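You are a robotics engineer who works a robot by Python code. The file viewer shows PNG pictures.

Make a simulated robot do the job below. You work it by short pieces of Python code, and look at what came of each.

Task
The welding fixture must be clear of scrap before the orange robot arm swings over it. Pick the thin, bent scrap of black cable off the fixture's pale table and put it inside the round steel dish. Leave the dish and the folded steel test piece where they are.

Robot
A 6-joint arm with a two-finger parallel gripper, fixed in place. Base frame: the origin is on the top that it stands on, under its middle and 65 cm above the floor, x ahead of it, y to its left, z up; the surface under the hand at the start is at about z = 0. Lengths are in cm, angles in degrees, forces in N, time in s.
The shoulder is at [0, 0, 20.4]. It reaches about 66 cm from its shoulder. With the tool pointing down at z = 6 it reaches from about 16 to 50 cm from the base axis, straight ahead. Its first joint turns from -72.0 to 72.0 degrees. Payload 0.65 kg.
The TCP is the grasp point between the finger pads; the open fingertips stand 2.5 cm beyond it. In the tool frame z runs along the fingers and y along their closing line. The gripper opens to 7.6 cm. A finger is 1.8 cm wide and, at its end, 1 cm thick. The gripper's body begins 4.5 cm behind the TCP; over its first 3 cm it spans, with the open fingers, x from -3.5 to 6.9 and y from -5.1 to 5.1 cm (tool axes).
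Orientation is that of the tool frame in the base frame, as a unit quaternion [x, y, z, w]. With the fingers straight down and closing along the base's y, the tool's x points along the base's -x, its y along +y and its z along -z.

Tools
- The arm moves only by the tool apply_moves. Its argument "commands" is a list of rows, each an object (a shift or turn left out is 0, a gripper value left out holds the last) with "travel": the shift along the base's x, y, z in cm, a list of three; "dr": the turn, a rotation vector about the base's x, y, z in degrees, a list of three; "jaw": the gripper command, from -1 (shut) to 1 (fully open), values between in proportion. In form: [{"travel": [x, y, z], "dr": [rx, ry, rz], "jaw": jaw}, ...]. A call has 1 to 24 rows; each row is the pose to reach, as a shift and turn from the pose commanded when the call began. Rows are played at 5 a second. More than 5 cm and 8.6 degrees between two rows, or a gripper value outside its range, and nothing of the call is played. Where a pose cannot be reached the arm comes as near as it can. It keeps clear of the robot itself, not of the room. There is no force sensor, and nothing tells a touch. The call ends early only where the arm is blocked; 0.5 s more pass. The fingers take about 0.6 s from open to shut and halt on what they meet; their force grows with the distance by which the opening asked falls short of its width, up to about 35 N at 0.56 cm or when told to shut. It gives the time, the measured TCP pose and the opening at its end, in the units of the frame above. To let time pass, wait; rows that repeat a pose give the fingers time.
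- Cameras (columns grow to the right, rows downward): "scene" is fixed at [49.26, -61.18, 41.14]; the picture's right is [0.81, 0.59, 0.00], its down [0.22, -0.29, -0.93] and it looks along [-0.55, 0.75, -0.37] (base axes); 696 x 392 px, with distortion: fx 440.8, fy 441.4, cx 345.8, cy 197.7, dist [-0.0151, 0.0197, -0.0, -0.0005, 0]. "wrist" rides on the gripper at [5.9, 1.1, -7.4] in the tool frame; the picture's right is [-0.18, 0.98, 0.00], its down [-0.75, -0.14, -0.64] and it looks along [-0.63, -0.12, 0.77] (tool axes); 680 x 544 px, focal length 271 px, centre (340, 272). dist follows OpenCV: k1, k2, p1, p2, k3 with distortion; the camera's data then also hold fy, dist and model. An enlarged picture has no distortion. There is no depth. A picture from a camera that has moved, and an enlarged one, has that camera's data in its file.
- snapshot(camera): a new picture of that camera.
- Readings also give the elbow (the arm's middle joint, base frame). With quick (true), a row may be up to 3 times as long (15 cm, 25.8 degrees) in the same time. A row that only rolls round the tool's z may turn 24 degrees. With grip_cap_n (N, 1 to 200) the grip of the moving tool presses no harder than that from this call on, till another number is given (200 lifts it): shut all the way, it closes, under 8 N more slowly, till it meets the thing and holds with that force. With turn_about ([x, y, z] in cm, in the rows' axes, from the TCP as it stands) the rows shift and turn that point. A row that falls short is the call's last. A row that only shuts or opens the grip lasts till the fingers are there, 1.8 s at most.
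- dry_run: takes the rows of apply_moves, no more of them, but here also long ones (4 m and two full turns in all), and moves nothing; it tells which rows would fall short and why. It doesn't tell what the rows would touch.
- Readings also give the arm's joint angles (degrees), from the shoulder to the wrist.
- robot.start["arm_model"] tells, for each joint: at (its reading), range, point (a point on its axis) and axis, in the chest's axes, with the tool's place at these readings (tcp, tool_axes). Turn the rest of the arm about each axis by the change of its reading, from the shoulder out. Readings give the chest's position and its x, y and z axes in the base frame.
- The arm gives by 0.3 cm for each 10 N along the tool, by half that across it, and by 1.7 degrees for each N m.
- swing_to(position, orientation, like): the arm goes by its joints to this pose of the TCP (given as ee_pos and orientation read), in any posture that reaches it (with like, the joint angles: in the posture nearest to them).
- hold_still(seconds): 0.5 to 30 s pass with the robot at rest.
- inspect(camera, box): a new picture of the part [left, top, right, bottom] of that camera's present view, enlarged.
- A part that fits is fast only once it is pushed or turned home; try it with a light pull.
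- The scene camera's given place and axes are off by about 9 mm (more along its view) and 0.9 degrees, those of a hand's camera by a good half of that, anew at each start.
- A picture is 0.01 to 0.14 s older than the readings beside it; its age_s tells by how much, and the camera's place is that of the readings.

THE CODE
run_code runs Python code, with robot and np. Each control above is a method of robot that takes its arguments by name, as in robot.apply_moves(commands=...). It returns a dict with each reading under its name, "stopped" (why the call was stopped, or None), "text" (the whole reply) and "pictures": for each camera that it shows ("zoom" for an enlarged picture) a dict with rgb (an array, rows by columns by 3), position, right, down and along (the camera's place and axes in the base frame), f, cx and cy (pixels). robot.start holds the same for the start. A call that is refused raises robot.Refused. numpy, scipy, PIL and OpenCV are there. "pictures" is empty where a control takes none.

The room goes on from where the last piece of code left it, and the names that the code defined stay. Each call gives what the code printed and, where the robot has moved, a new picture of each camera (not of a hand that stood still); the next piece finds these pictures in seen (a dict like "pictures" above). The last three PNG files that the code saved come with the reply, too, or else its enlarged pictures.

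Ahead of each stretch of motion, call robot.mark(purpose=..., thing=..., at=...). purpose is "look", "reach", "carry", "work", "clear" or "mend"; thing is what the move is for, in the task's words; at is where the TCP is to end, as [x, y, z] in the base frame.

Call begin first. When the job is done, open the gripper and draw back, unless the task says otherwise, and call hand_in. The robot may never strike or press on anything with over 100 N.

Request:
begin()

```text
The code runs in /workdir/runs/start0.
time: 0.0
ee_pos: [32.47, -0.38, 31.09]
orientation: [0.0, 1.0, 0.0, 0.0]
grip_width: 7.59
joint angles: [0.6, 11.7, 0.0, 67.3, 0.0, 90.0, -0.6]
elbow: [4.11, 0.1, 40.2]
chest position: [-0.01, -0.07, 20.27]
chest axes: [[1.0, 0.0, 0.0], [0.0, 1.0, 0.0], [0.0, 0.0, 1.0]]
at 0 s; pictures: scene, wrist
```

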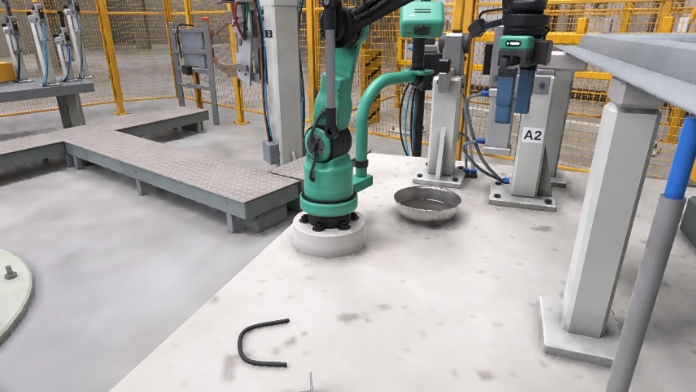

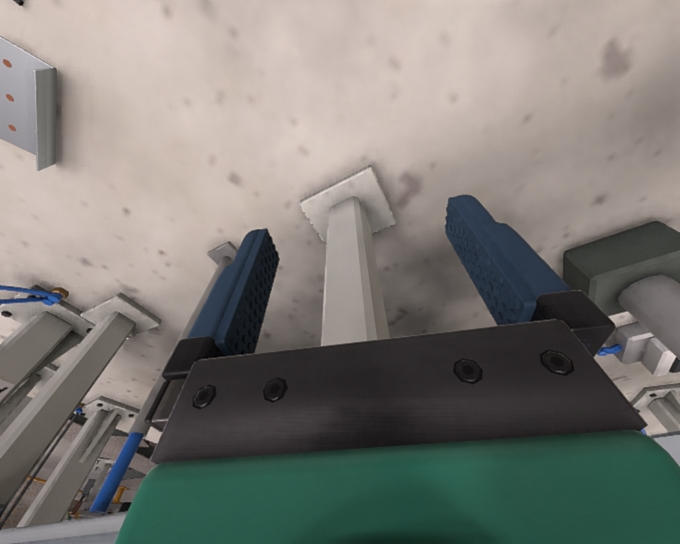

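```python
from PIL import Image
print(robot.start.keys())
print(robot.start['arm_model'])
for k,v in robot.start['pictures'].items():
    print(k,{a:b for a,b in v.items() if a!='rgb'})
z1=robot.inspect(camera='scene',box=[210,290,350,392])
z2=robot.inspect(camera='scene',box=[370,160,490,240])
for z in (z1,z2):
    print({a:b for a,b in z['pictures']['zoom'].items() if a!='rgb'}, z['pictures']['zoom']['rgb'].shape)
s=robot.snapshot(camera='scene')
Image.fromarray(s['pictures']['scene']['rgb']).resize((1392,784),Image.LANCZOS).save('scene2.png')
Image.fromarray(z1['pictures']['zoom']['rgb']).save('z1.png')
Image.fromarray(z2['pictures']['zoom']['rgb']).save('z2.png')
```

```text
dict_keys(['stopped', 'text', 'time', 'ee_pos', 'orientation', 'grip_width', 'joint angles', 'elbow', 'chest position', 'chest axes', 'pictures', 'arm_model'])
{'at': [0.57, 11.66, 0.0, 67.34, -0.01, 89.97, -0.56], 'range': [[-69.0, 69.0], [-52.0, 84.0], [0.0, 0.0], [28.0, 167.0], [-164.0, 164.0], [-115.0, 115.0], [-172.0, 172.0]], 'point': [[0.0, 0.0, -10.4], [0.0, 0.0, 0.0], [1.21, -0.01, 5.88], [4.04, -0.04, 19.59], [22.5, -0.22, 27.29], [32.5, -0.32, 27.29], [32.5, -0.32, 21.39]], 'axis': [[0.0, 0.0, -1.0], [0.0, 0.0, 0.0], [0.0, 0.0, 0.0], [0.0, 0.0, 0.0], [1.0, -0.01, 0.0], [0.0099, 1.0, -0.0003], [0.0005, -0.0003, -1.0]], 'slides': [False, False, False, False, False, False, False], 'tcp': [32.51, -0.33, 10.69], 'tool_axes': [[-1.0, 0.0001, -0.0005], [0.0001, 1.0, -0.0003], [0.0005, -0.0003, -1.0]]}
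scene {'position': array([ 49.26, -61.18,  41.14]), 'right': array([0.805 , 0.5933, 0.    ]), 'down': array([ 0.2173, -0.2948, -0.9305]), 'along': array([-0.5521,  0.7491, -0.3662]), 'f': 440.8, 'cx': 345.8, 'cy': 197.7, 'fy': 441.4, 'dist': array([-0.0151,  0.0197, -0.    , -0.0005,  0.    ]), 'model': 'radial', 'age_s': 0.1}
wrist {'position': array([26.53,  0.73, 38.57]), 'right': array([1.836e-01, 9.830e-01, 5.000e-04]), 'down': array([ 0.7524, -0.1409,  0.6434]), 'along': array([ 0.6326, -0.1177, -0.7655]), 'f': 270.9, 'cx': 340.0, 'cy': 272.0, 'age_s': 0.095}
{'position': array([ 49.26, -61.18,  41.14]), 'right': array([0.805 , 0.5933, 0.    ]), 'down': array([ 0.2173, -0.2948, -0.9305]), 'along': array([-0.5521,  0.7491, -0.3662]), 'f': 1679.2, 'cx': 599.0, 'cy': -351.4, 'age_s': 0.1} (390, 696, 3)
{'position': array([ 49.26, -61.18,  41.14]), 'right': array([0.805 , 0.5933, 0.    ]), 'down': array([ 0.2173, -0.2948, -0.9305]), 'along': array([-0.5521,  0.7491, -0.3662]), 'f': 2144.3, 'cx': -62.4, 'cy': 183.6, 'age_s': 0.1} (390, 696, 3)
at 0 s; pictures: scene2.png, z1.png, z2.png
```

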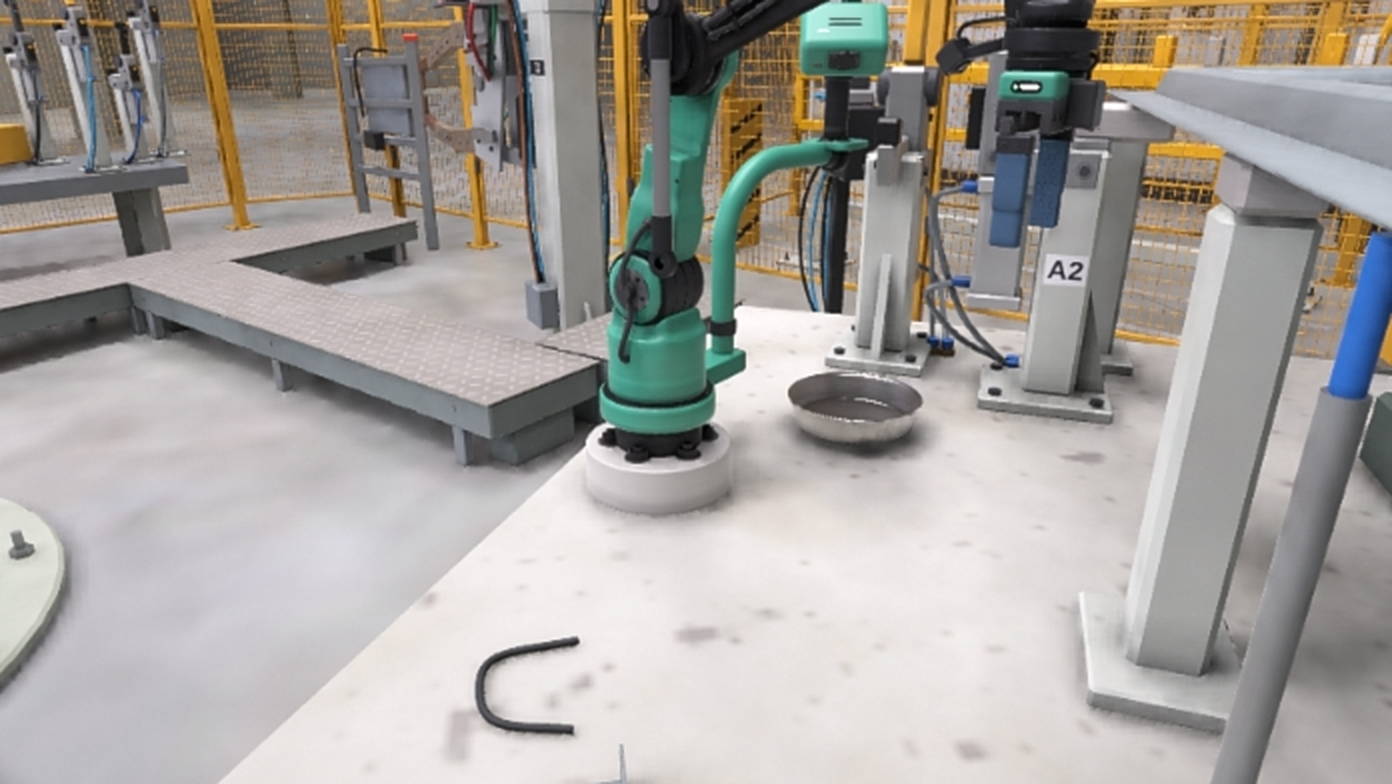

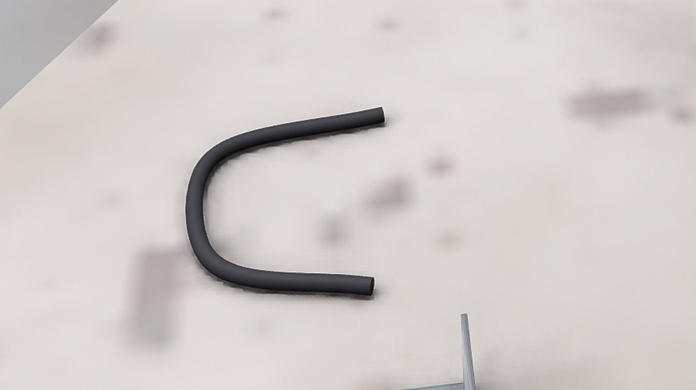

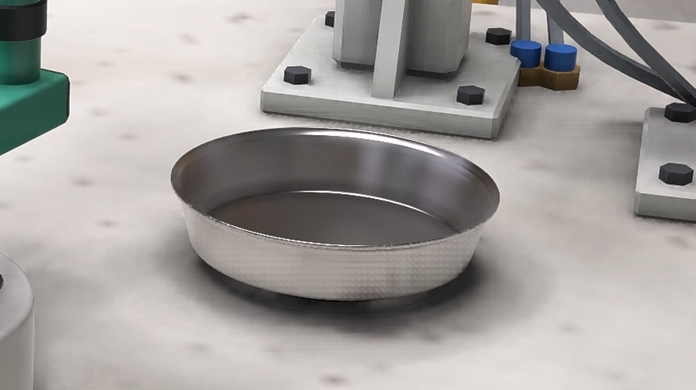

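```python
import cv2
def ray(p,u,v):
    if 'dist' in p and p.get('dist') is not None:
        K=np.array([[p['f'],0,p['cx']],[0,p.get('fy',p['f']),p['cy']],[0,0,1]])
        x,y=cv2.undistortPoints(np.array([[[u,v]]],float),K,np.array(p['dist']))[0,0]
    else:
        x=(u-p['cx'])/p['f']; y=(v-p['cy'])/p['f']
    d=np.array(p['along'])+x*np.array(p['right'])+y*np.array(p['down'])
    return np.array(p['position']),d/np.linalg.norm(d)
def onz(p,u,v,z=0):
    o,d=ray(p,u,v); return o+d*(z-o[2])/d[2]
def proj(p,P):
    q=np.array(P)-p['position']; z=q@p['along']
    return p['cx']+p['f']*(q@p['right'])/z, p['cy']+p.get('fy',p['f'])*(q@p['down'])/z
Z1=z1['pictures']['zoom'];Z2=z2['pictures']['zoom'];S=s['pictures']['scene'];W=robot.start['pictures']['wrist']
pts=[(383,115),(330,124),(280,132),(240,143),(212,159),(198,185),(195,215),(201,245),(220,268),(250,279),(300,283),(372,286)]
C=np.array([onz(Z1,*q,0.35) for q in pts]);print(C.round(2)); print('len',np.linalg.norm(np.diff(C,axis=0),axis=1).sum())
print('thick',17/Z1['f']*((C[1]-Z1['position'])@Z1['along']),19/Z1['f']*((C[-2]-Z1['position'])@Z1['along']))
print('test piece',onz(Z1,464,314,2),onz(Z1,464,314,3),onz(Z1,464,314,4))
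for q in [(52,68),(55,163),(38,170),(36,69),(0,37),(20,3)]: print(q,onz(W,*q,0).round(1),onz(W,*q,3).round(1))
rim=[(171,180),(190,152),(240,133),(310,127),(380,134),(440,150),(485,175),(500,200),(480,227),(430,243),(370,248),(300,243),(230,226),(185,201)]
def circ(P):
    A=np.c_[2*P[:,:2],np.ones(len(P))];b=(P[:,:2]**2).sum(1);x=np.linalg.lstsq(A,b,rcond=None)[0];r=np.sqrt(x[2]+x[0]**2+x[1]**2)
    return x[:2].round(2),r.round(2),np.std(np.linalg.norm(P[:,:2]-x[:2],axis=1)).round(3)
for h in (2,3,3.5,4,5): print(h,circ(np.array([onz(Z2,*q,h) for q in rim])))
bot=[(195,252),(230,278),(280,294),(340,301),(400,297),(450,282),(468,262)]
for h in (0,0.5,1):print('bot',h,circ(np.array([onz(Z2,*q,h) for q in bot])))
print('base',circ(np.array([onz(S,*(np.array(q)/2),0) for q in [(587,482),(600,500),(630,511),(660,514),(700,508),(725,494),(732,478)]])))
for n,q in dict(post1=(1088,706),post2=(1222,730),post3=(1080,606),A2a=(979,408),A2b=(1111,422),p3a=(826,366),p3b=(920,377)).items(): print(n,onz(S,q[0]/2,q[1]/2).round(1))
for q in [(300,203),(372,166),(397,223)]: print(onz(W,*q,1).round(1))
```

```text
[[ 10.39 -22.59   0.35]
 [  9.12 -24.21   0.35]
 [  7.93 -25.7    0.35]
 [  7.19 -27.06   0.35]
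 [  7.05 -28.33   0.35]
 [  7.76 -29.62   0.35]
 [  8.92 -30.77   0.35]
 [ 10.28 -31.68   0.35]
 [ 11.68 -32.06   0.35]
 [ 12.9  -31.81   0.35]
 [ 14.4  -30.94   0.35]
 [ 16.46 -29.6    0.35]]
len 18.419258464862686
thick 0.6558942654836769 0.6430675144442538
test piece [ 20.99566239 -30.04652589   2.        ] [ 21.71779671 -30.84196468   3.        ] [ 22.43993104 -31.63740347   4.        ]
(52, 68) [ 22.5 -31.9   0. ] [ 22.9 -29.3   3. ]
(55, 163) [ 31.7 -40.5   0. ] [ 31.3 -37.3   3. ]
(38, 170) [ 32.1 -43.7   0. ] [ 31.6 -40.2   3. ]
(36, 69) [ 22.3 -33.7   0. ] [ 22.6 -31.1   3. ]
(0, 37) [ 19.2 -35.1   0. ] [ 19.8 -32.3   3. ]
(20, 3) [ 17.4 -30.5   0. ] [ 18.1 -28.1   3. ]
2 (array([ 6.14, 30.59]), np.float64(8.09), np.float64(0.101))
3 (array([ 7.24, 28.24]), np.float64(7.88), np.float64(0.098))
3.5 (array([ 7.79, 27.07]), np.float64(7.78), np.float64(0.097))
4 (array([ 8.34, 25.9 ]), np.float64(7.67), np.float64(0.096))
5 (array([ 9.44, 23.55]), np.float64(7.47), np.float64(0.093))
bot 0 (array([ 7.38, 27.82]), np.float64(6.7), np.float64(0.028))
bot 0.5 (array([ 7.89, 26.74]), np.float64(6.62), np.float64(0.027))
bot 1 (array([ 8.4 , 25.65]), np.float64(6.54), np.float64(0.027))
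base (array([-1.57,  2.31]), np.float64(7.43), np.float64(0.041))
post1 [42.6 -7.1  0. ]
post2 [50.2 -4.3  0. ]
post3 [39.2  4.5  0. ]
A2a [18.2 40.6  0. ]
A2b [32.4 45.6  0. ]
p3a [-4.3 43.1  0. ]
p3b [ 8.  46.7  0. ]
[43.3 -8.4  1. ]
[39.8  2.7  1. ]
[49.3  5.6  1. ]
at 0 s; pictures: none, as the robot has not moved
```

```python
z3=robot.inspect(camera='scene',box=[450,20,600,140])
z4=robot.inspect(camera='scene',box=[260,150,400,270])
z5=robot.inspect(camera='scene',box=[270,0,480,200])
Z3=z3['pictures']['zoom'];Z4=z4['pictures']['zoom'];Z5=z5['pictures']['zoom']
for y in (-4.8,-3.8,3.8,4.8):
    for x in (-.9,.9):
        print(x,y,np.round(proj(Z3,[32.47+x,-.38+y,28.59]),1))
print(np.round(proj(Z4,[0,0,0])),np.round(proj(Z4,[0,0,10])))
```

```text
-0.9 -4.8 [247.  356.4]
0.9 -4.8 [293.  362.5]
-0.9 -3.8 [255.5 351.9]
0.9 -3.8 [301.1 357.9]
-0.9 3.8 [313.6 321.3]
0.9 3.8 [356.  326.2]
-0.9 4.8 [320.5 317.7]
0.9 4.8 [362.4 322.5]
[345. 310.] [342. 159.]
at 0 s; pictures: 005_zoom.png, 006_zoom.png, 007_zoom.png
```

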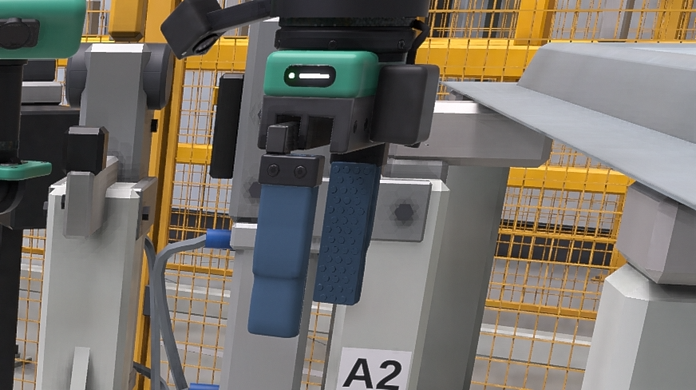

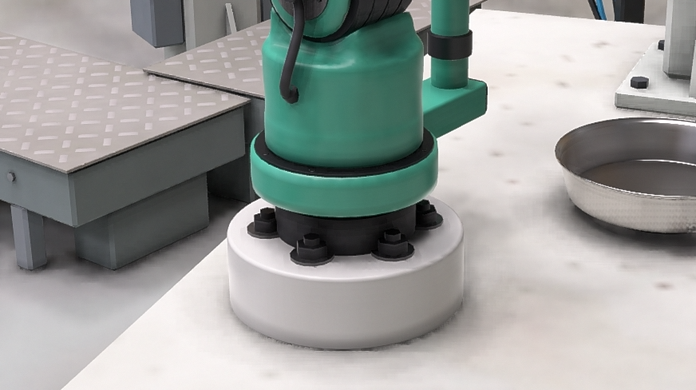

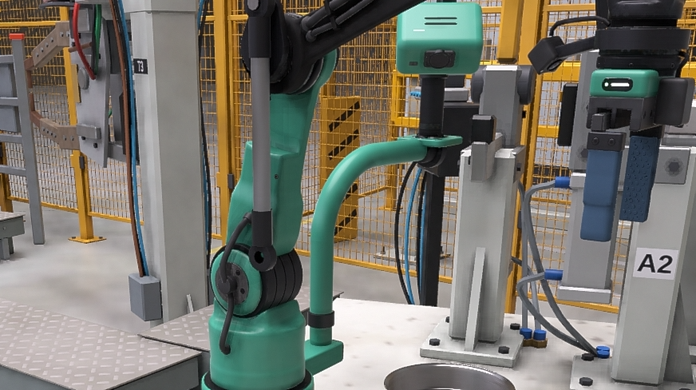

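```python
from scipy.optimize import least_squares
from scipy.spatial.transform import Rotation as R
def crop(p,box,k,name):
    im=Image.fromarray(p['rgb']).crop(box); im=im.resize((im.width*k,im.height*k),Image.BICUBIC); im.save(name)
z6=robot.inspect(camera='scene',box=[480,90,550,135]);Z6=z6['pictures']['zoom']
z7=robot.inspect(camera='scene',box=[520,280,640,380]);Z7=z7['pictures']['zoom']
z8=robot.inspect(camera='wrist',box=[280,150,420,260]);Z8=z8['pictures']['zoom']
Image.fromarray(Z6['rgb']).save('a.png');Image.fromarray(Z7['rgb']).save('b.png');Image.fromarray(Z8['rgb']).save('c.png')
print(Z3['f'],Z4['f'],Z6['f'],Z7['f'],Z8['f'])
```

```text
1427.6 1431.4 3800.9 1713.3 1315.6
at 0 s; pictures: a.png, b.png, c.png
```

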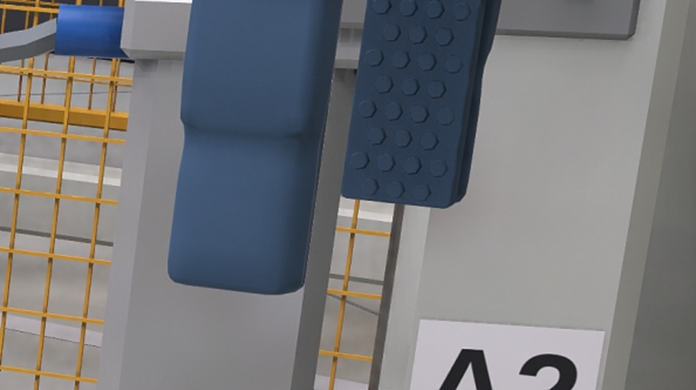

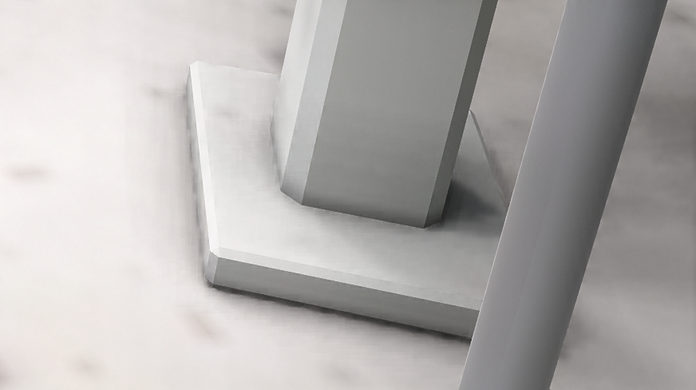

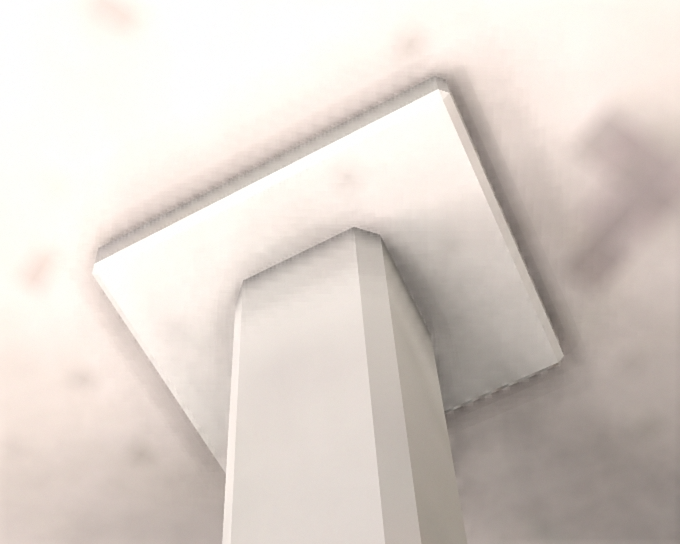

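```python
def corr(p,x):
    q=dict(p);r=R.from_rotvec(np.radians(x[:3]))
    for k in('right','down','along'):q[k]=r.apply(p[k])
    q['position']=p['position']+x[3:6];return q
ped=[(231,305),(250,328),(290,344),(345,350),(400,342),(440,325),(462,302)]
def res(x):
    r=list(x[:3]/0.55)+list(x[3:6]/0.55)+list(x[6:9]/0.3)+list(x[9:12]/0.3)
    c6=corr(Z6,x);c4=corr(Z4,x);c7=corr(Z7,x);c8=corr(Z8,x[6:12])
    r+=list((np.array(proj(c6,[32.47,-5.08,28.59]))-[233,290])/8)
    r+=list((np.array(proj(c6,[32.47,3.42,28.59]))-[397,203])/8)
    for q in ped: r.append((np.linalg.norm(onz(c4,*q,0)[:2])-x[12])/0.15)
    # pedestal side tangents
    for q in [(228,240),(464,232)]:
        o,d=ray(c4,*q); r.append((abs(o[0]*d[1]-o[1]*d[0])/np.linalg.norm(d[:2])-x[12])/0.1)
    for a,b in [((213,252),(95,268)),((193,63),(443,92))]:
        r+=list((onz(c7,*a,x[13])-onz(c8,*b,x[13]))[:2]/0.25)
    r+=list((onz(c7,209,285,0)-onz(c8,98,249,0))[:2]/0.3)
    return r
f=least_squares(res,np.r_[np.zeros(12),7.2,1.5]);X=f.x;print(X.round(2),np.round(f.fun,1))
c1=corr(Z1,X);c2=corr(Z2,X)
C=np.array([onz(c1,*q,0.33) for q in pts]);print(C.round(2),np.degrees(np.arctan2(C[:,1],C[:,0])).round(1))
print(cv2.minEnclosingCircle(C[:,:2].astype(np.float32)))
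for h in (3,3.2,3.5,4): print(h,circ(np.array([onz(c2,*q,h) for q in rim])))
print('bot',circ(np.array([onz(c2,*q,0) for q in bot])))
print('inner floor',circ(np.array([onz(c2,*q,0.3) for q in [(210,212),(250,198),(300,191),(350,193),(400,202),(440,218),(457,230)]])))
for h in (2,3,4):print('test',onz(c1,464,314,h).round(1),onz(corr(W,X[6:12]),55,67,h).round(1))
```

```text
[-0.44 -0.17  0.01  0.19 -0.27 -0.29 -0.06  0.11 -0.02 -0.16 -0.09 -0.03
  7.14  1.34] [-0.8 -0.3  0.   0.3 -0.5 -0.5 -0.2  0.4 -0.1 -0.5 -0.3 -0.1 -0.4  0.4
  0.5 -0.2  0.1  0.2  0.1  0.3 -0.4 -0.5  0.3 -0.4  0.2 -0.1 -0.2 -0.5
 -0.   0.2 -0. ]
[[ 11.33 -23.82   0.33]
 [ 10.08 -25.41   0.33]
 [  8.9  -26.86   0.33]
 [  8.17 -28.2    0.33]
 [  8.02 -29.43   0.33]
 [  8.71 -30.7    0.33]
 [  9.84 -31.83   0.33]
 [ 11.17 -32.71   0.33]
 [ 12.54 -33.08   0.33]
 [ 13.74 -32.84   0.33]
 [ 15.22 -31.98   0.33]
 [ 17.25 -30.66   0.33]] [-64.6 -68.4 -71.7 -73.8 -74.8 -74.2 -72.8 -71.1 -69.2 -67.3 -64.5 -60.6]
((12.843152046203613, -28.496219635009766), 4.910946846008301)
3 (array([ 8.72, 25.13]), np.float64(7.57), np.float64(0.089))
3.2 (array([ 8.93, 24.67]), np.float64(7.53), np.float64(0.089))
3.5 (array([ 9.26, 23.98]), np.float64(7.47), np.float64(0.088))
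4 (array([ 9.79, 22.84]), np.float64(7.37), np.float64(0.087))
bot (array([ 8.71, 25.02]), np.float64(6.56), np.float64(0.026))
inner floor (array([ 9.12, 24.57]), np.float64(6.44), np.float64(0.053))
test [ 21.7 -31.1   2. ] [ 22.5 -29.9   2. ]
test [ 22.4 -31.9   3. ] [ 22.6 -29.1   3. ]
test [ 23.2 -32.7   4. ] [ 22.7 -28.2   4. ]
at 0 s; pictures: none, as the robot has not moved
```

```python
R0=R.from_quat([0,1,0,0])
def ori(yaw): return R.from_euler('z',yaw,degrees=True)*R0
cmd={'p':np.array(robot.start['ee_pos'],float),'yaw':0.0,'jaw':1.0}
def jaw(w): return 2*w/7.6-1
def rows_for(Ps,yaws,jaws):
    return [dict(travel=[float(a) for a in np.array(P)-cmd['p']],dr=[0,0,float(y-cmd['yaw'])],jaw=float(j)) for P,y,j in zip(Ps,yaws,jaws)]
def ease(n):
    t=np.arange(1,n+1)/n; return 0.5-0.5*np.cos(np.pi*t)
def play(Ps,yaws,jaws,**k):
    r=robot.apply_moves(commands=rows_for(Ps,yaws,jaws),**k)
    cmd.update(p=np.array(Ps[-1],float),yaw=yaws[-1],jaw=jaws[-1]); print(r['text']); return r
Ps=[[14.5,-32.4,10],[14.5,-32.4,2.6],[14.5,-32.4,12],[27,-8,14],[24,12,14],[12.5,22.8,11],[12.5,22.8,3.2]]
d=robot.dry_run(commands=rows_for(Ps,[30,30,30,40,50,60,60],[0]*7));print(d['text'])
cW=corr(W,X[6:12])
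print('rod foot',onz(cW,221,253,0).round(1))
```

```text
every row is in reach
rod foot [ 50. -25.   0.]
at 0 s; pictures: scene, wrist
```

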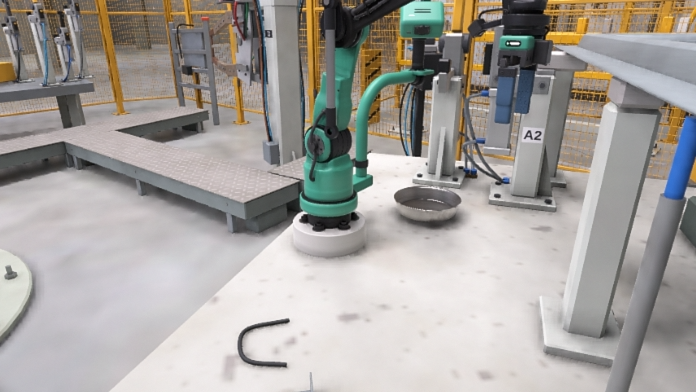

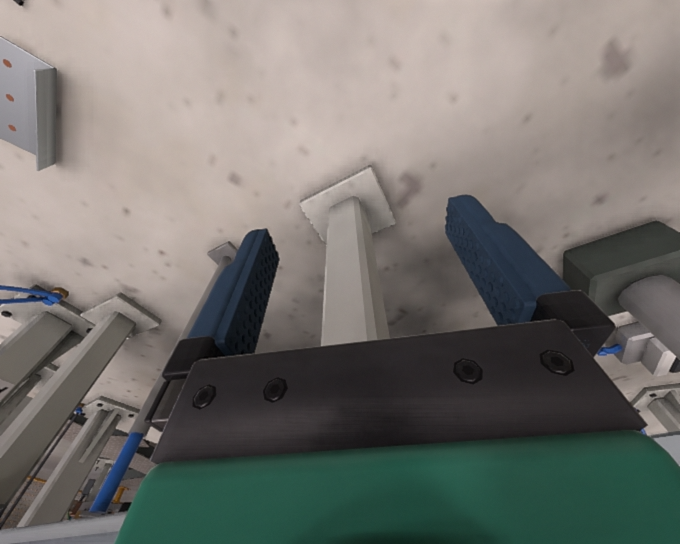

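```python
goal=np.array([14.4,-32.4,8.5])
robot.mark(purpose='reach',thing='scrap of black cable',at=[14.4,-32.4,2.6])
n=16;e=ease(n);p0=cmd['p'].copy()
mid=np.array([19.5,-24,21.])
Ps=[(1-t)**2*p0+2*t*(1-t)*mid+t*t*goal for t in e]
print(np.linalg.norm(np.diff(np.vstack([p0,Ps]),axis=0),axis=1).max())
r=play(Ps,list(30*e),list(1+(jaw(3.2)-1)*e))
```

```text
4.418788359245808
time: 3.9
ee_pos: [14.44, -32.31, 8.44]
orientation: [-0.256, 0.967, 0.001, -0.002]
grip_width: 3.71
joint angles: [65.8, 30.0, 0.0, 129.5, -0.2, 90.0, -95.6]
elbow: [4.03, -9.08, 37.77]
joints allow a turn about the tool's z of: [260.0, -70.0]
chest position: [-0.01, -0.07, 20.27]
chest axes: [[1.0, 0.0, 0.0], [0.0, 1.0, 0.0], [0.0, 0.0, 1.0]]
at 4 s; pictures: scene, wrist
```

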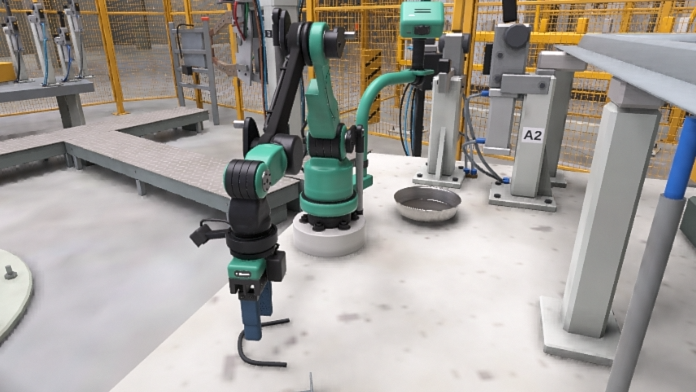

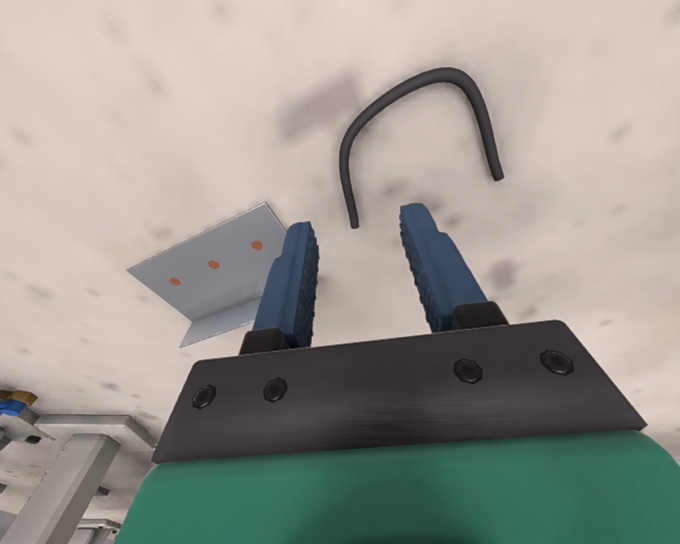

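```python
W2=seen['wrist'];S2=seen['scene']
print({a:b for a,b in W2.items() if a!='rgb'})
z=robot.inspect(camera='wrist',box=[290,50,540,250]);Zw=z['pictures']['zoom']
g=Zw['rgb'].astype(float)
mask=((g.max(2)<115)&(np.abs(g[...,2]-g[...,0])<14)).astype(np.uint8)
nl,lab,st,_=cv2.connectedComponentsWithStats(mask);k=1+np.argmax(st[1:,4]);m=lab==k
vv,uu=np.nonzero(m)
def topdown(p,z,x0,x1,y0,y1,k=30):
    xs=np.arange(x0,x1,1/k);ys=np.arange(y1,y0,-1/k);Xg,Yg=np.meshgrid(xs,ys)
    q=np.stack([Xg,Yg,np.full_like(Xg,z)],-1)-p['position'];d=q@p['along']
    u=p['cx']+p['f']*(q@p['right'])/d;v=p['cy']+p.get('fy',p['f'])*(q@p['down'])/d
    im=cv2.remap(p['rgb'],u.astype(np.float32),v.astype(np.float32),cv2.INTER_LINEAR)
    for x in range(int(np.ceil(x0)),int(x1)+1):
        if x%2==0:
            cv2.line(im,(int((x-x0)*k),0),(int((x-x0)*k),im.shape[0]),(0,160,255),1);cv2.putText(im,str(x),(int((x-x0)*k)+2,12),0,.45,(255,0,0),1)
    for y in range(int(np.ceil(y0)),int(y1)+1):
        if y%2==0:
            cv2.line(im,(0,int((y1-y)*k)),(im.shape[1],int((y1-y)*k)),(0,160,255),1);cv2.putText(im,str(y),(2,int((y1-y)*k)-2),0,.45,(255,0,0),1)
    return im
im=topdown(Zw,0.33,5,22,-37,-21,40)
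for c in C: cv2.circle(im,(int((c[0]-5)*40),int((-21-c[1])*40)),3,(255,0,0),-1)
Image.fromarray(im).save('top.png');Image.fromarray(Zw['rgb']).save('zw.png')
PW=np.array([onz(Zw,u,v,0.33) for u,v in zip(uu[::5],vv[::5])])
print(cv2.minEnclosingCircle(PW[:,:2].astype(np.float32)),PW.mean(0))
# triangulate the cable's ends
def tri(a,b):
    (o1,d1),(o2,d2)=a,b;t=np.linalg.lstsq(np.c_[d1,-d2],o2-o1,rcond=None)[0];return (o1+t[0]*d1).round(2),(o2+t[1]*d2).round(2)
print(tri(ray(c1,372,286),ray(W2,355,226)),tri(ray(c1,383,115),ray(W2,499,178)))
z=robot.inspect(camera='scene',box=[210,270,330,380]);Zs=z['pictures']['zoom'];Image.fromarray(Zs['rgb']).save('zs.png')
Rt=R.from_quat(r['orientation'])
for y in (-2.85,1.85):
    for x in(-.9,.9):
        P=np.array(r['ee_pos'])+Rt.apply([x,y,2.5]);print(x,y,np.round(proj(corr(Zs,X),P)))
for y in (-1.85,1.85):
    for x in(-.9,.9):
        P=np.array(r['ee_pos'])+Rt.apply([x,y,2.5]);print('w',x,y,np.round(proj(Zw,P)))
```

```text
{'position': array([  8.73, -34.28,  15.84]), 'right': array([-3.292e-01,  9.442e-01,  5.000e-04]), 'down': array([0.726 , 0.2528, 0.6395]), 'along': array([ 0.6038,  0.2108, -0.7688]), 'f': 270.9, 'cx': 340.0, 'cy': 272.0, 'age_s': 0.08}
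((12.665270805358887, -28.21806526184082), 5.030848979949951) [ 10.42705684 -29.31806581   0.33      ]
(array([ 1.701e+01, -3.042e+01,  2.000e-02]), array([ 17.04, -30.32,   0.06])) (array([ 11.21, -23.7 ,   0.2 ]), array([ 11.23, -23.62,   0.25]))
-0.9 -2.85 [305. 259.]
0.9 -2.85 [252. 255.]
-0.9 1.85 [345. 170.]
0.9 1.85 [296. 166.]
w -0.9 -1.85 [ 35. 558.]
w 0.9 -1.85 [  3. 463.]
w -0.9 1.85 [258. 525.]
w 0.9 1.85 [249. 423.]
at 4 s; pictures: top.png, zw.png, zs.png
```

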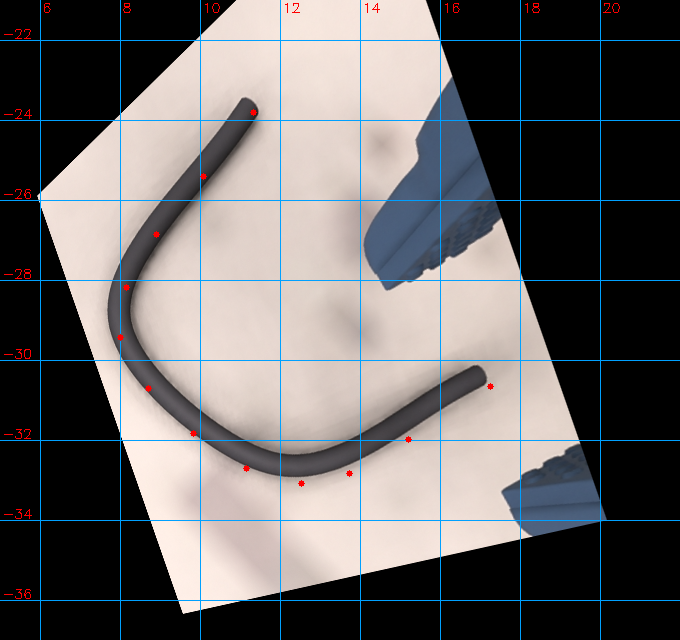

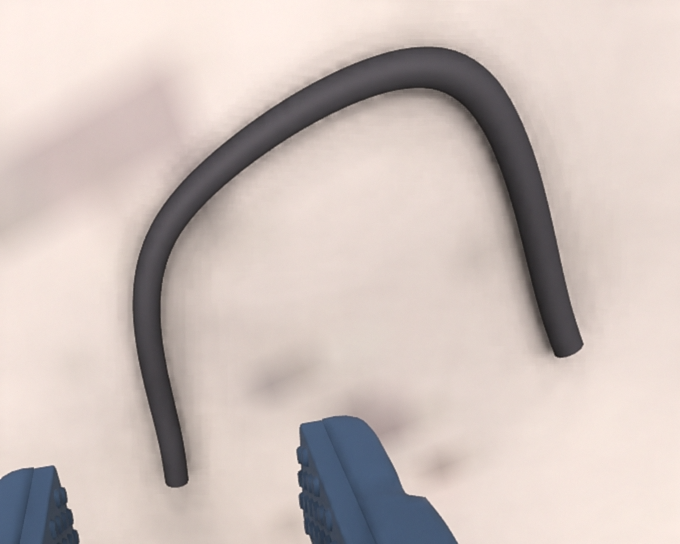

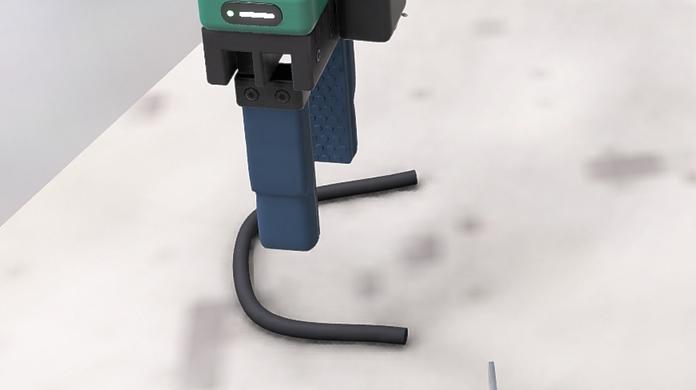

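```python
z=robot.inspect(camera='wrist',box=[260,180,480,356]);Zf=z['pictures']['zoom']
im=Zf['rgb'].copy()
for y in (-1.855,1.855):
    for x in(-.9,.9):
        for zz in (2.5,0,-2.5):
            P=np.array(r['ee_pos'])+Rt.apply([x,y,zz]);u,v=proj(Zf,P);cv2.circle(im,(int(u),int(v)),3,(255,0,0),-1)
Image.fromarray(im).save('f.png')
im=cv2.resize(W['rgb'][170:370,220:560],None,fx=3,fy=3,interpolation=cv2.INTER_CUBIC)
for y in (-3.795,3.795):
    for x in(-.9,.9):
        for zz in (2.5,0,-2.5):
            P=np.array(robot.start['ee_pos'])+R0.apply([x,y,zz]);u,v=proj(W,P);cv2.circle(im,(int((u-220)*3),int((v-170)*3)),3,(255,0,0),-1)
Image.fromarray(im).save('f0.png')
z=robot.inspect(camera='scene',box=[230,295,290,350]);Zs2=z['pictures']['zoom'];Image.fromarray(Zs2['rgb']).save('zs2.png')
```

```text
at 4 s; pictures: f.png, f0.png, zs2.png
```

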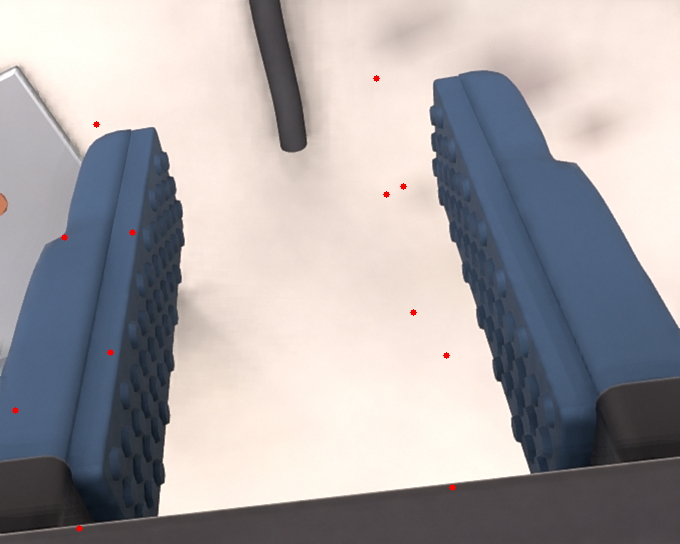

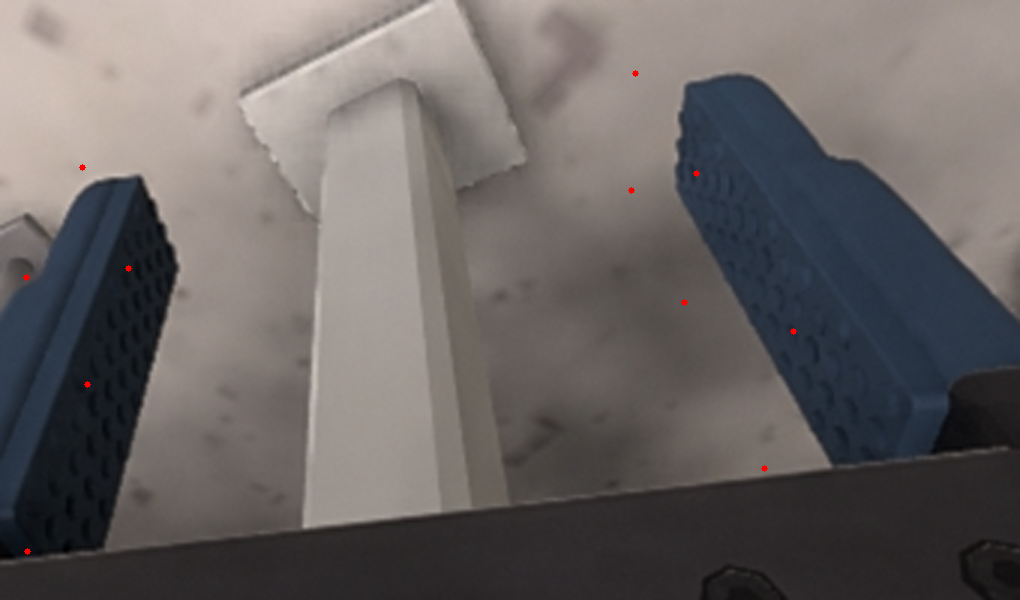

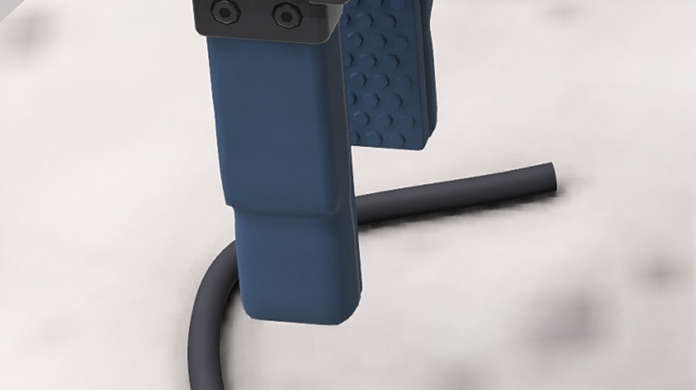

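```python
pose0=(np.array(robot.start['ee_pos']),R0);pose1=(np.array(r['ee_pos']),R.from_quat(r['orientation']))
def wc(p,pose,x):
    q=dict(p);rr=R.from_rotvec(pose[1].apply(np.radians(x[:3])))
    for k in('right','down','along'):q[k]=rr.apply(p[k])
    q['position']=p['position']+pose[1].apply(x[3:6]);return q
def T(pose,v): return pose[0]+pose[1].apply(v)
def res(x):
    xs=x[:6];xw=x[6:12];rp,hp,hw,zb,gap=x[12:17]
    o=list(xs[:3]/0.55)+list(xs[3:]/0.55)+list(xw[:3]/0.35)+list(xw[3:]/0.35)+[(hw-.8)/.1,(zb+2.2)/.5,(gap-.05)/.07]
    c6=corr(Z6,xs);c4=corr(Z4,xs);c7=corr(Z7,xs);c1=corr(Z1,xs);cs=corr(Zs2,xs);c8=wc(Z8,pose0,xw);w0=wc(W,pose0,xw);wf=wc(Zf,pose1,xw);ww=wc(Zw,pose1,xw)
    o+=list((np.array(proj(c6,T(pose0,[0,-4.7,2.5])))-[233,290])/8)
    o+=list((np.array(proj(c6,T(pose0,[0,3.85,2.5])))-[397,203])/8)
    o+=list((np.array(proj(cs,T(pose1,[0,-2.75,2.5])))-[293,322])/8)
    o+=list((np.array(proj(cs,T(pose1,[-hw,1.9,2.5])))-[423,150])/8)
    for q in ped: o.append((np.linalg.norm(onz(c4,*q,0)[:2])-rp)/0.2)
    for q in [(228,240),(464,232)]:
        a,d=ray(c4,*q); o.append((abs(a[0]*d[1]-a[1]*d[0])/np.linalg.norm(d[:2])-rp)/0.1)
    for a,b in [((213,252),(95,268)),((193,63),(443,92))]:
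        o+=list((onz(c7,*a,hp)-onz(c8,*b,hp))[:2]/0.25)
    o+=list((onz(c7,209,285,0)-onz(c8,98,249,0))[:2]/0.3)
    for a,b in [((372,286),(177,481)),((383,115),(568,349))]:
        o+=list((onz(c1,*a,.32)-onz(ww,*b,.32))[:2]/0.12)
    for s_,z_,xx,a,b in [(-1,2.5,1,(139,176),(155,127)),(1,2.5,1,(686,84),(434,79)),(-1,2.5,-1,(178,268),(183,222)),(1,2.5,-1,(678,187),(435,178)),(-1,zb,1,(14,518),(103,475)),(1,zb,1,(912,397),(563,408))]:
        sg=1 if xx==1 else 2.5
        o+=list((np.array(proj(w0,T(pose0,[xx*hw,s_*(3.795+gap),z_])))-[220+a[0]/3,170+a[1]/3])/1.5/sg)
        o+=list((np.array(proj(wf,T(pose1,[xx*hw,s_*(1.855+gap),z_])))-b)/4.5/sg)
    return o
f=least_squares(res,np.r_[np.zeros(12),7.2,1.5,.8,-2.2,.05]);X=f.x;print(X.round(2));print(np.round(f.fun,1))
c1=corr(Z1,X);c2=corr(Z2,X);ww=wc(Zw,pose1,X[6:12])
C=np.array([onz(c1,*q,0.33) for q in pts]);print(C.round(2))
im=topdown(ww,0.33,5,22,-37,-21,40)
for c in C: cv2.circle(im,(int((c[0]-5)*40),int((-21-c[1])*40)),3,(255,0,0),-1)
Image.fromarray(im).save('top.png')
PW=np.array([onz(ww,u,v,0.33) for u,v in zip(uu[::5],vv[::5])])
print(cv2.minEnclosingCircle(PW[:,:2].astype(np.float32)),PW.mean(0))
for h in (3,3.2,3.5): print(h,circ(np.array([onz(c2,*q,h) for q in rim])))
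print('bot',circ(np.array([onz(c2,*q,0) for q in bot])))
```

```text
[-0.21 -0.14 -0.24  0.09 -0.87 -0.45 -0.48 -0.12  0.14  0.3  -0.78 -0.28
  7.19  1.41  0.81 -3.28  0.04]
[-0.4 -0.2 -0.4  0.2 -1.6 -0.8 -1.4 -0.3  0.4  0.9 -2.2 -0.8  0.1 -2.2
 -0.2 -0.4  0.1  0.1 -0.2  0.4 -0.  -0.5  0.3  0.2  0.4  0.4  0.5 -0.1
 -0.4  0.  -0.3 -0.2 -0.  -0.2 -0.4  0.1  0.1  0.3  0.4  0.4 -0.5  0.4
  0.4 -0.4 -0.2  1.  -0.1 -1.1 -0.3  1.1 -0.1 -0.6 -0.1  0.3 -0.  -0.5
  0.2  0.6  0.1 -2.4 -0.6  0.4  0.5 -1.2 -0.4  2.6]
[[ 11.36 -24.08   0.33]
 [ 10.11 -25.67   0.33]
 [  8.93 -27.12   0.33]
 [  8.19 -28.46   0.33]
 [  8.05 -29.7    0.33]
 [  8.73 -30.97   0.33]
 [  9.86 -32.1    0.33]
 [ 11.19 -33.     0.33]
 [ 12.56 -33.37   0.33]
 [ 13.76 -33.13   0.33]
 [ 15.25 -32.28   0.33]
 [ 17.28 -30.97   0.33]]
((12.850045204162598, -28.775360107421875), 5.136194705963135) [ 10.56253787 -29.91483388   0.33      ]
3 (array([ 8.75, 25.35]), np.float64(7.65), np.float64(0.083))
3.2 (array([ 8.97, 24.88]), np.float64(7.61), np.float64(0.083))
3.5 (array([ 9.29, 24.19]), np.float64(7.55), np.float64(0.082))
bot (array([ 8.79, 25.14]), np.float64(6.58), np.float64(0.027))
at 4 s; pictures: top.png
```

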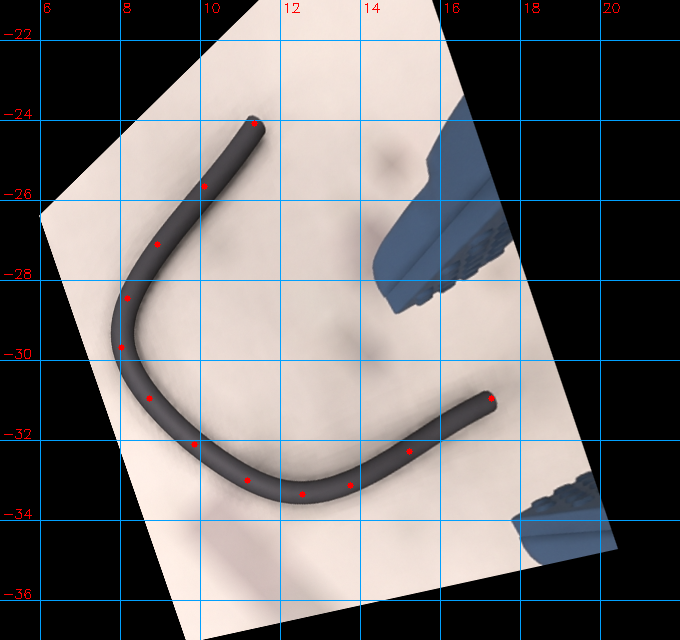

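```python
robot.mark(purpose='reach',thing='scrap of black cable',at=[14.35,-32.8,2.62])
goal=np.array([14.33,-32.85,2.66]);p0=cmd['p'].copy();e=ease(6)
j0=cmd['jaw']
r=play([p0+(goal-p0)*np.array([min(1,1.5*t),min(1,1.5*t),t]) for t in e],list(30-1*e),list(j0+(jaw(2.2)-j0)*e))
z=robot.inspect(camera='scene',box=[225,325,305,385])
z=robot.inspect(camera='wrist',box=[280,160,440,288])
```

```text
time: 5.8
ee_pos: [14.36, -32.77, 2.67]
orientation: [-0.249, 0.969, 0.0, -0.002]
grip_width: 2.2
joint angles: [66.3, 42.7, 0.0, 142.2, -0.2, 90.0, -95.1]
elbow: [5.43, -12.13, 35.21]
joints allow a turn about the tool's z of: [260.0, -70.0]
chest position: [-0.01, -0.07, 20.27]
chest axes: [[1.0, 0.0, 0.0], [0.0, 1.0, 0.0], [0.0, 0.0, 1.0]]
at 6 s; pictures: scene, wrist, 020_zoom.png, 021_zoom.png
```

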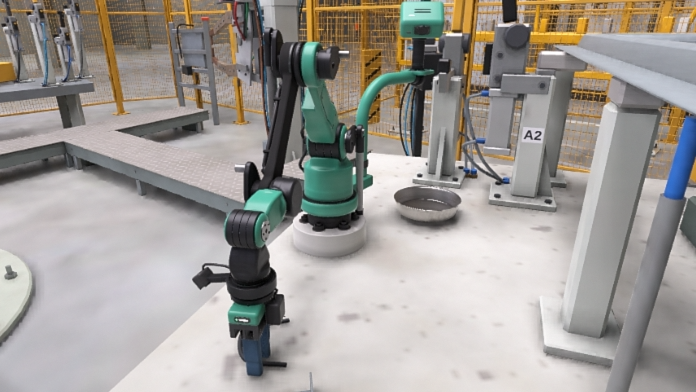

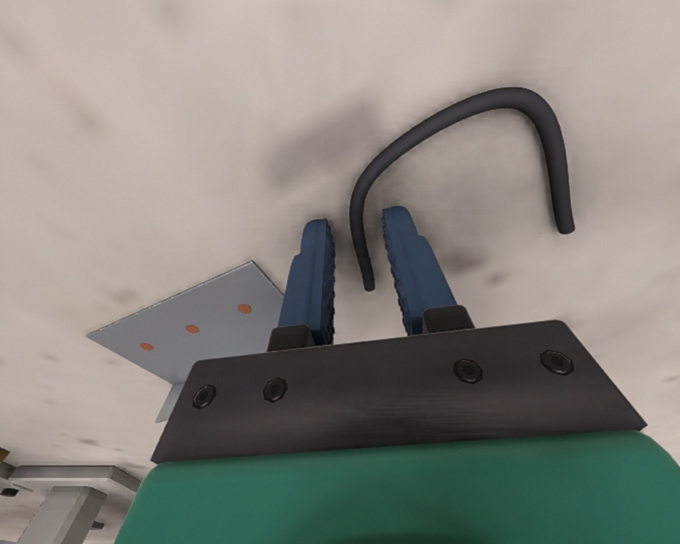

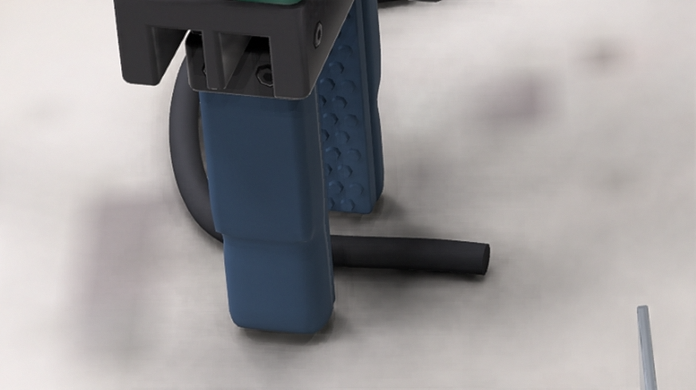

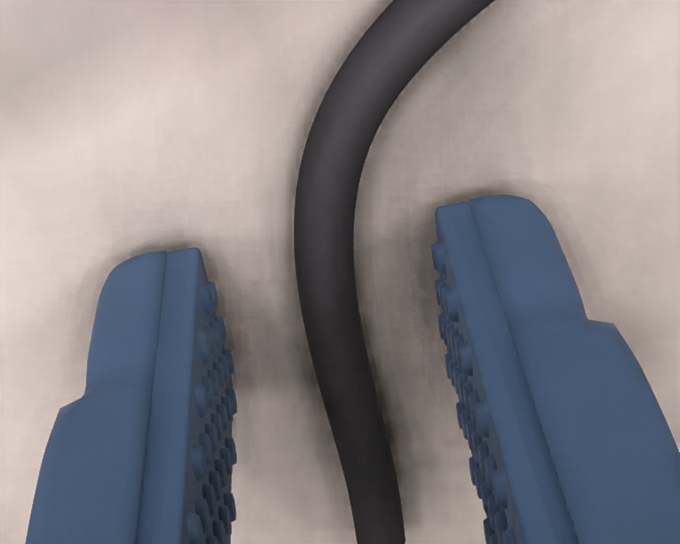

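```python
r=play([cmd['p']],[cmd['yaw']],[-1.0],grip_cap_n=20)
z=robot.inspect(camera='scene',box=[225,315,315,385])
z=robot.inspect(camera='wrist',box=[280,160,440,288])
```

```text
time: 7.4
ee_pos: [14.36, -32.77, 2.67]
orientation: [-0.249, 0.969, 0.0, -0.002]
grip_width: 0.5
joint angles: [66.3, 42.7, 0.0, 142.2, -0.2, 90.0, -95.1]
elbow: [5.43, -12.13, 35.21]
joints allow a turn about the tool's z of: [260.0, -70.0]
chest position: [-0.01, -0.07, 20.27]
chest axes: [[1.0, 0.0, 0.0], [0.0, 1.0, 0.0], [0.0, 0.0, 1.0]]
at 7 s; pictures: scene, wrist, 024_zoom.png, 025_zoom.png
```

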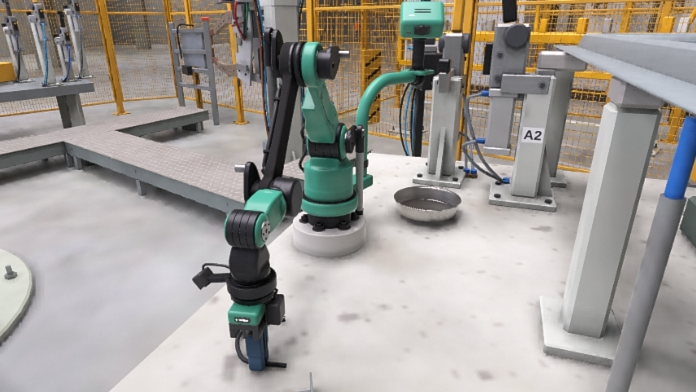

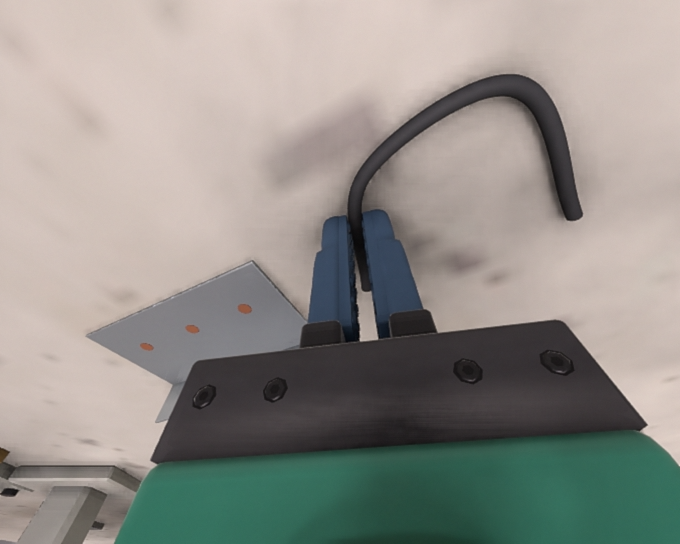

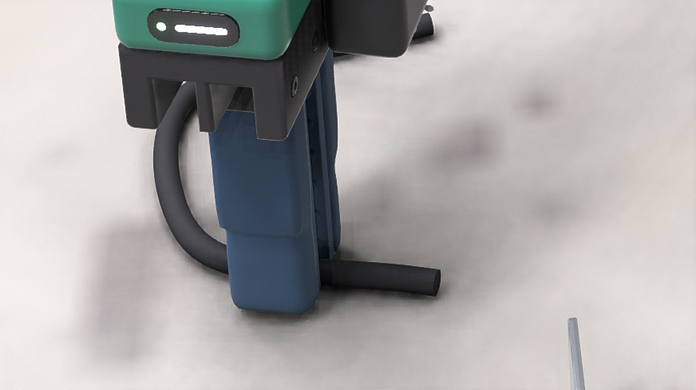

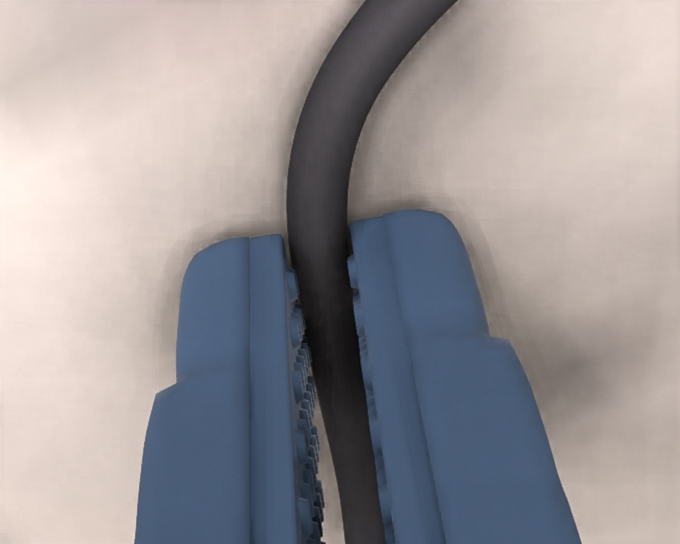

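```python
robot.mark(purpose='carry',thing='scrap of black cable',at=[12.8,23.2,3.2])
p0=cmd['p'].copy();goal=np.array([16.0,-29.5,10.5]);mid=p0+[0,0,6];e=ease(6)
r=play([(1-t)**2*p0+2*t*(1-t)*mid+t*t*goal for t in e],list(29+2*e**2),[-1.0]*6)
z=robot.inspect(camera='scene',box=[225,265,345,355]);Zs3=z['pictures']['zoom']
W3=seen['wrist'] if 'wrist' not in r['pictures'] else r['pictures']['wrist']
```

```text
time: 9.0
ee_pos: [15.99, -29.51, 10.64]
orientation: [-0.266, 0.964, 0.001, 0.0]
grip_width: 0.54
joint angles: [61.7, 21.7, 0.0, 126.1, 0.1, 90.0, -92.5]
elbow: [3.68, -6.42, 39.12]
joints allow a turn about the tool's z of: [260.0, -80.0]
chest position: [-0.01, -0.07, 20.27]
chest axes: [[1.0, 0.0, 0.0], [0.0, 1.0, 0.0], [0.0, 0.0, 1.0]]
at 9 s; pictures: scene, wrist, 028_zoom.png
```

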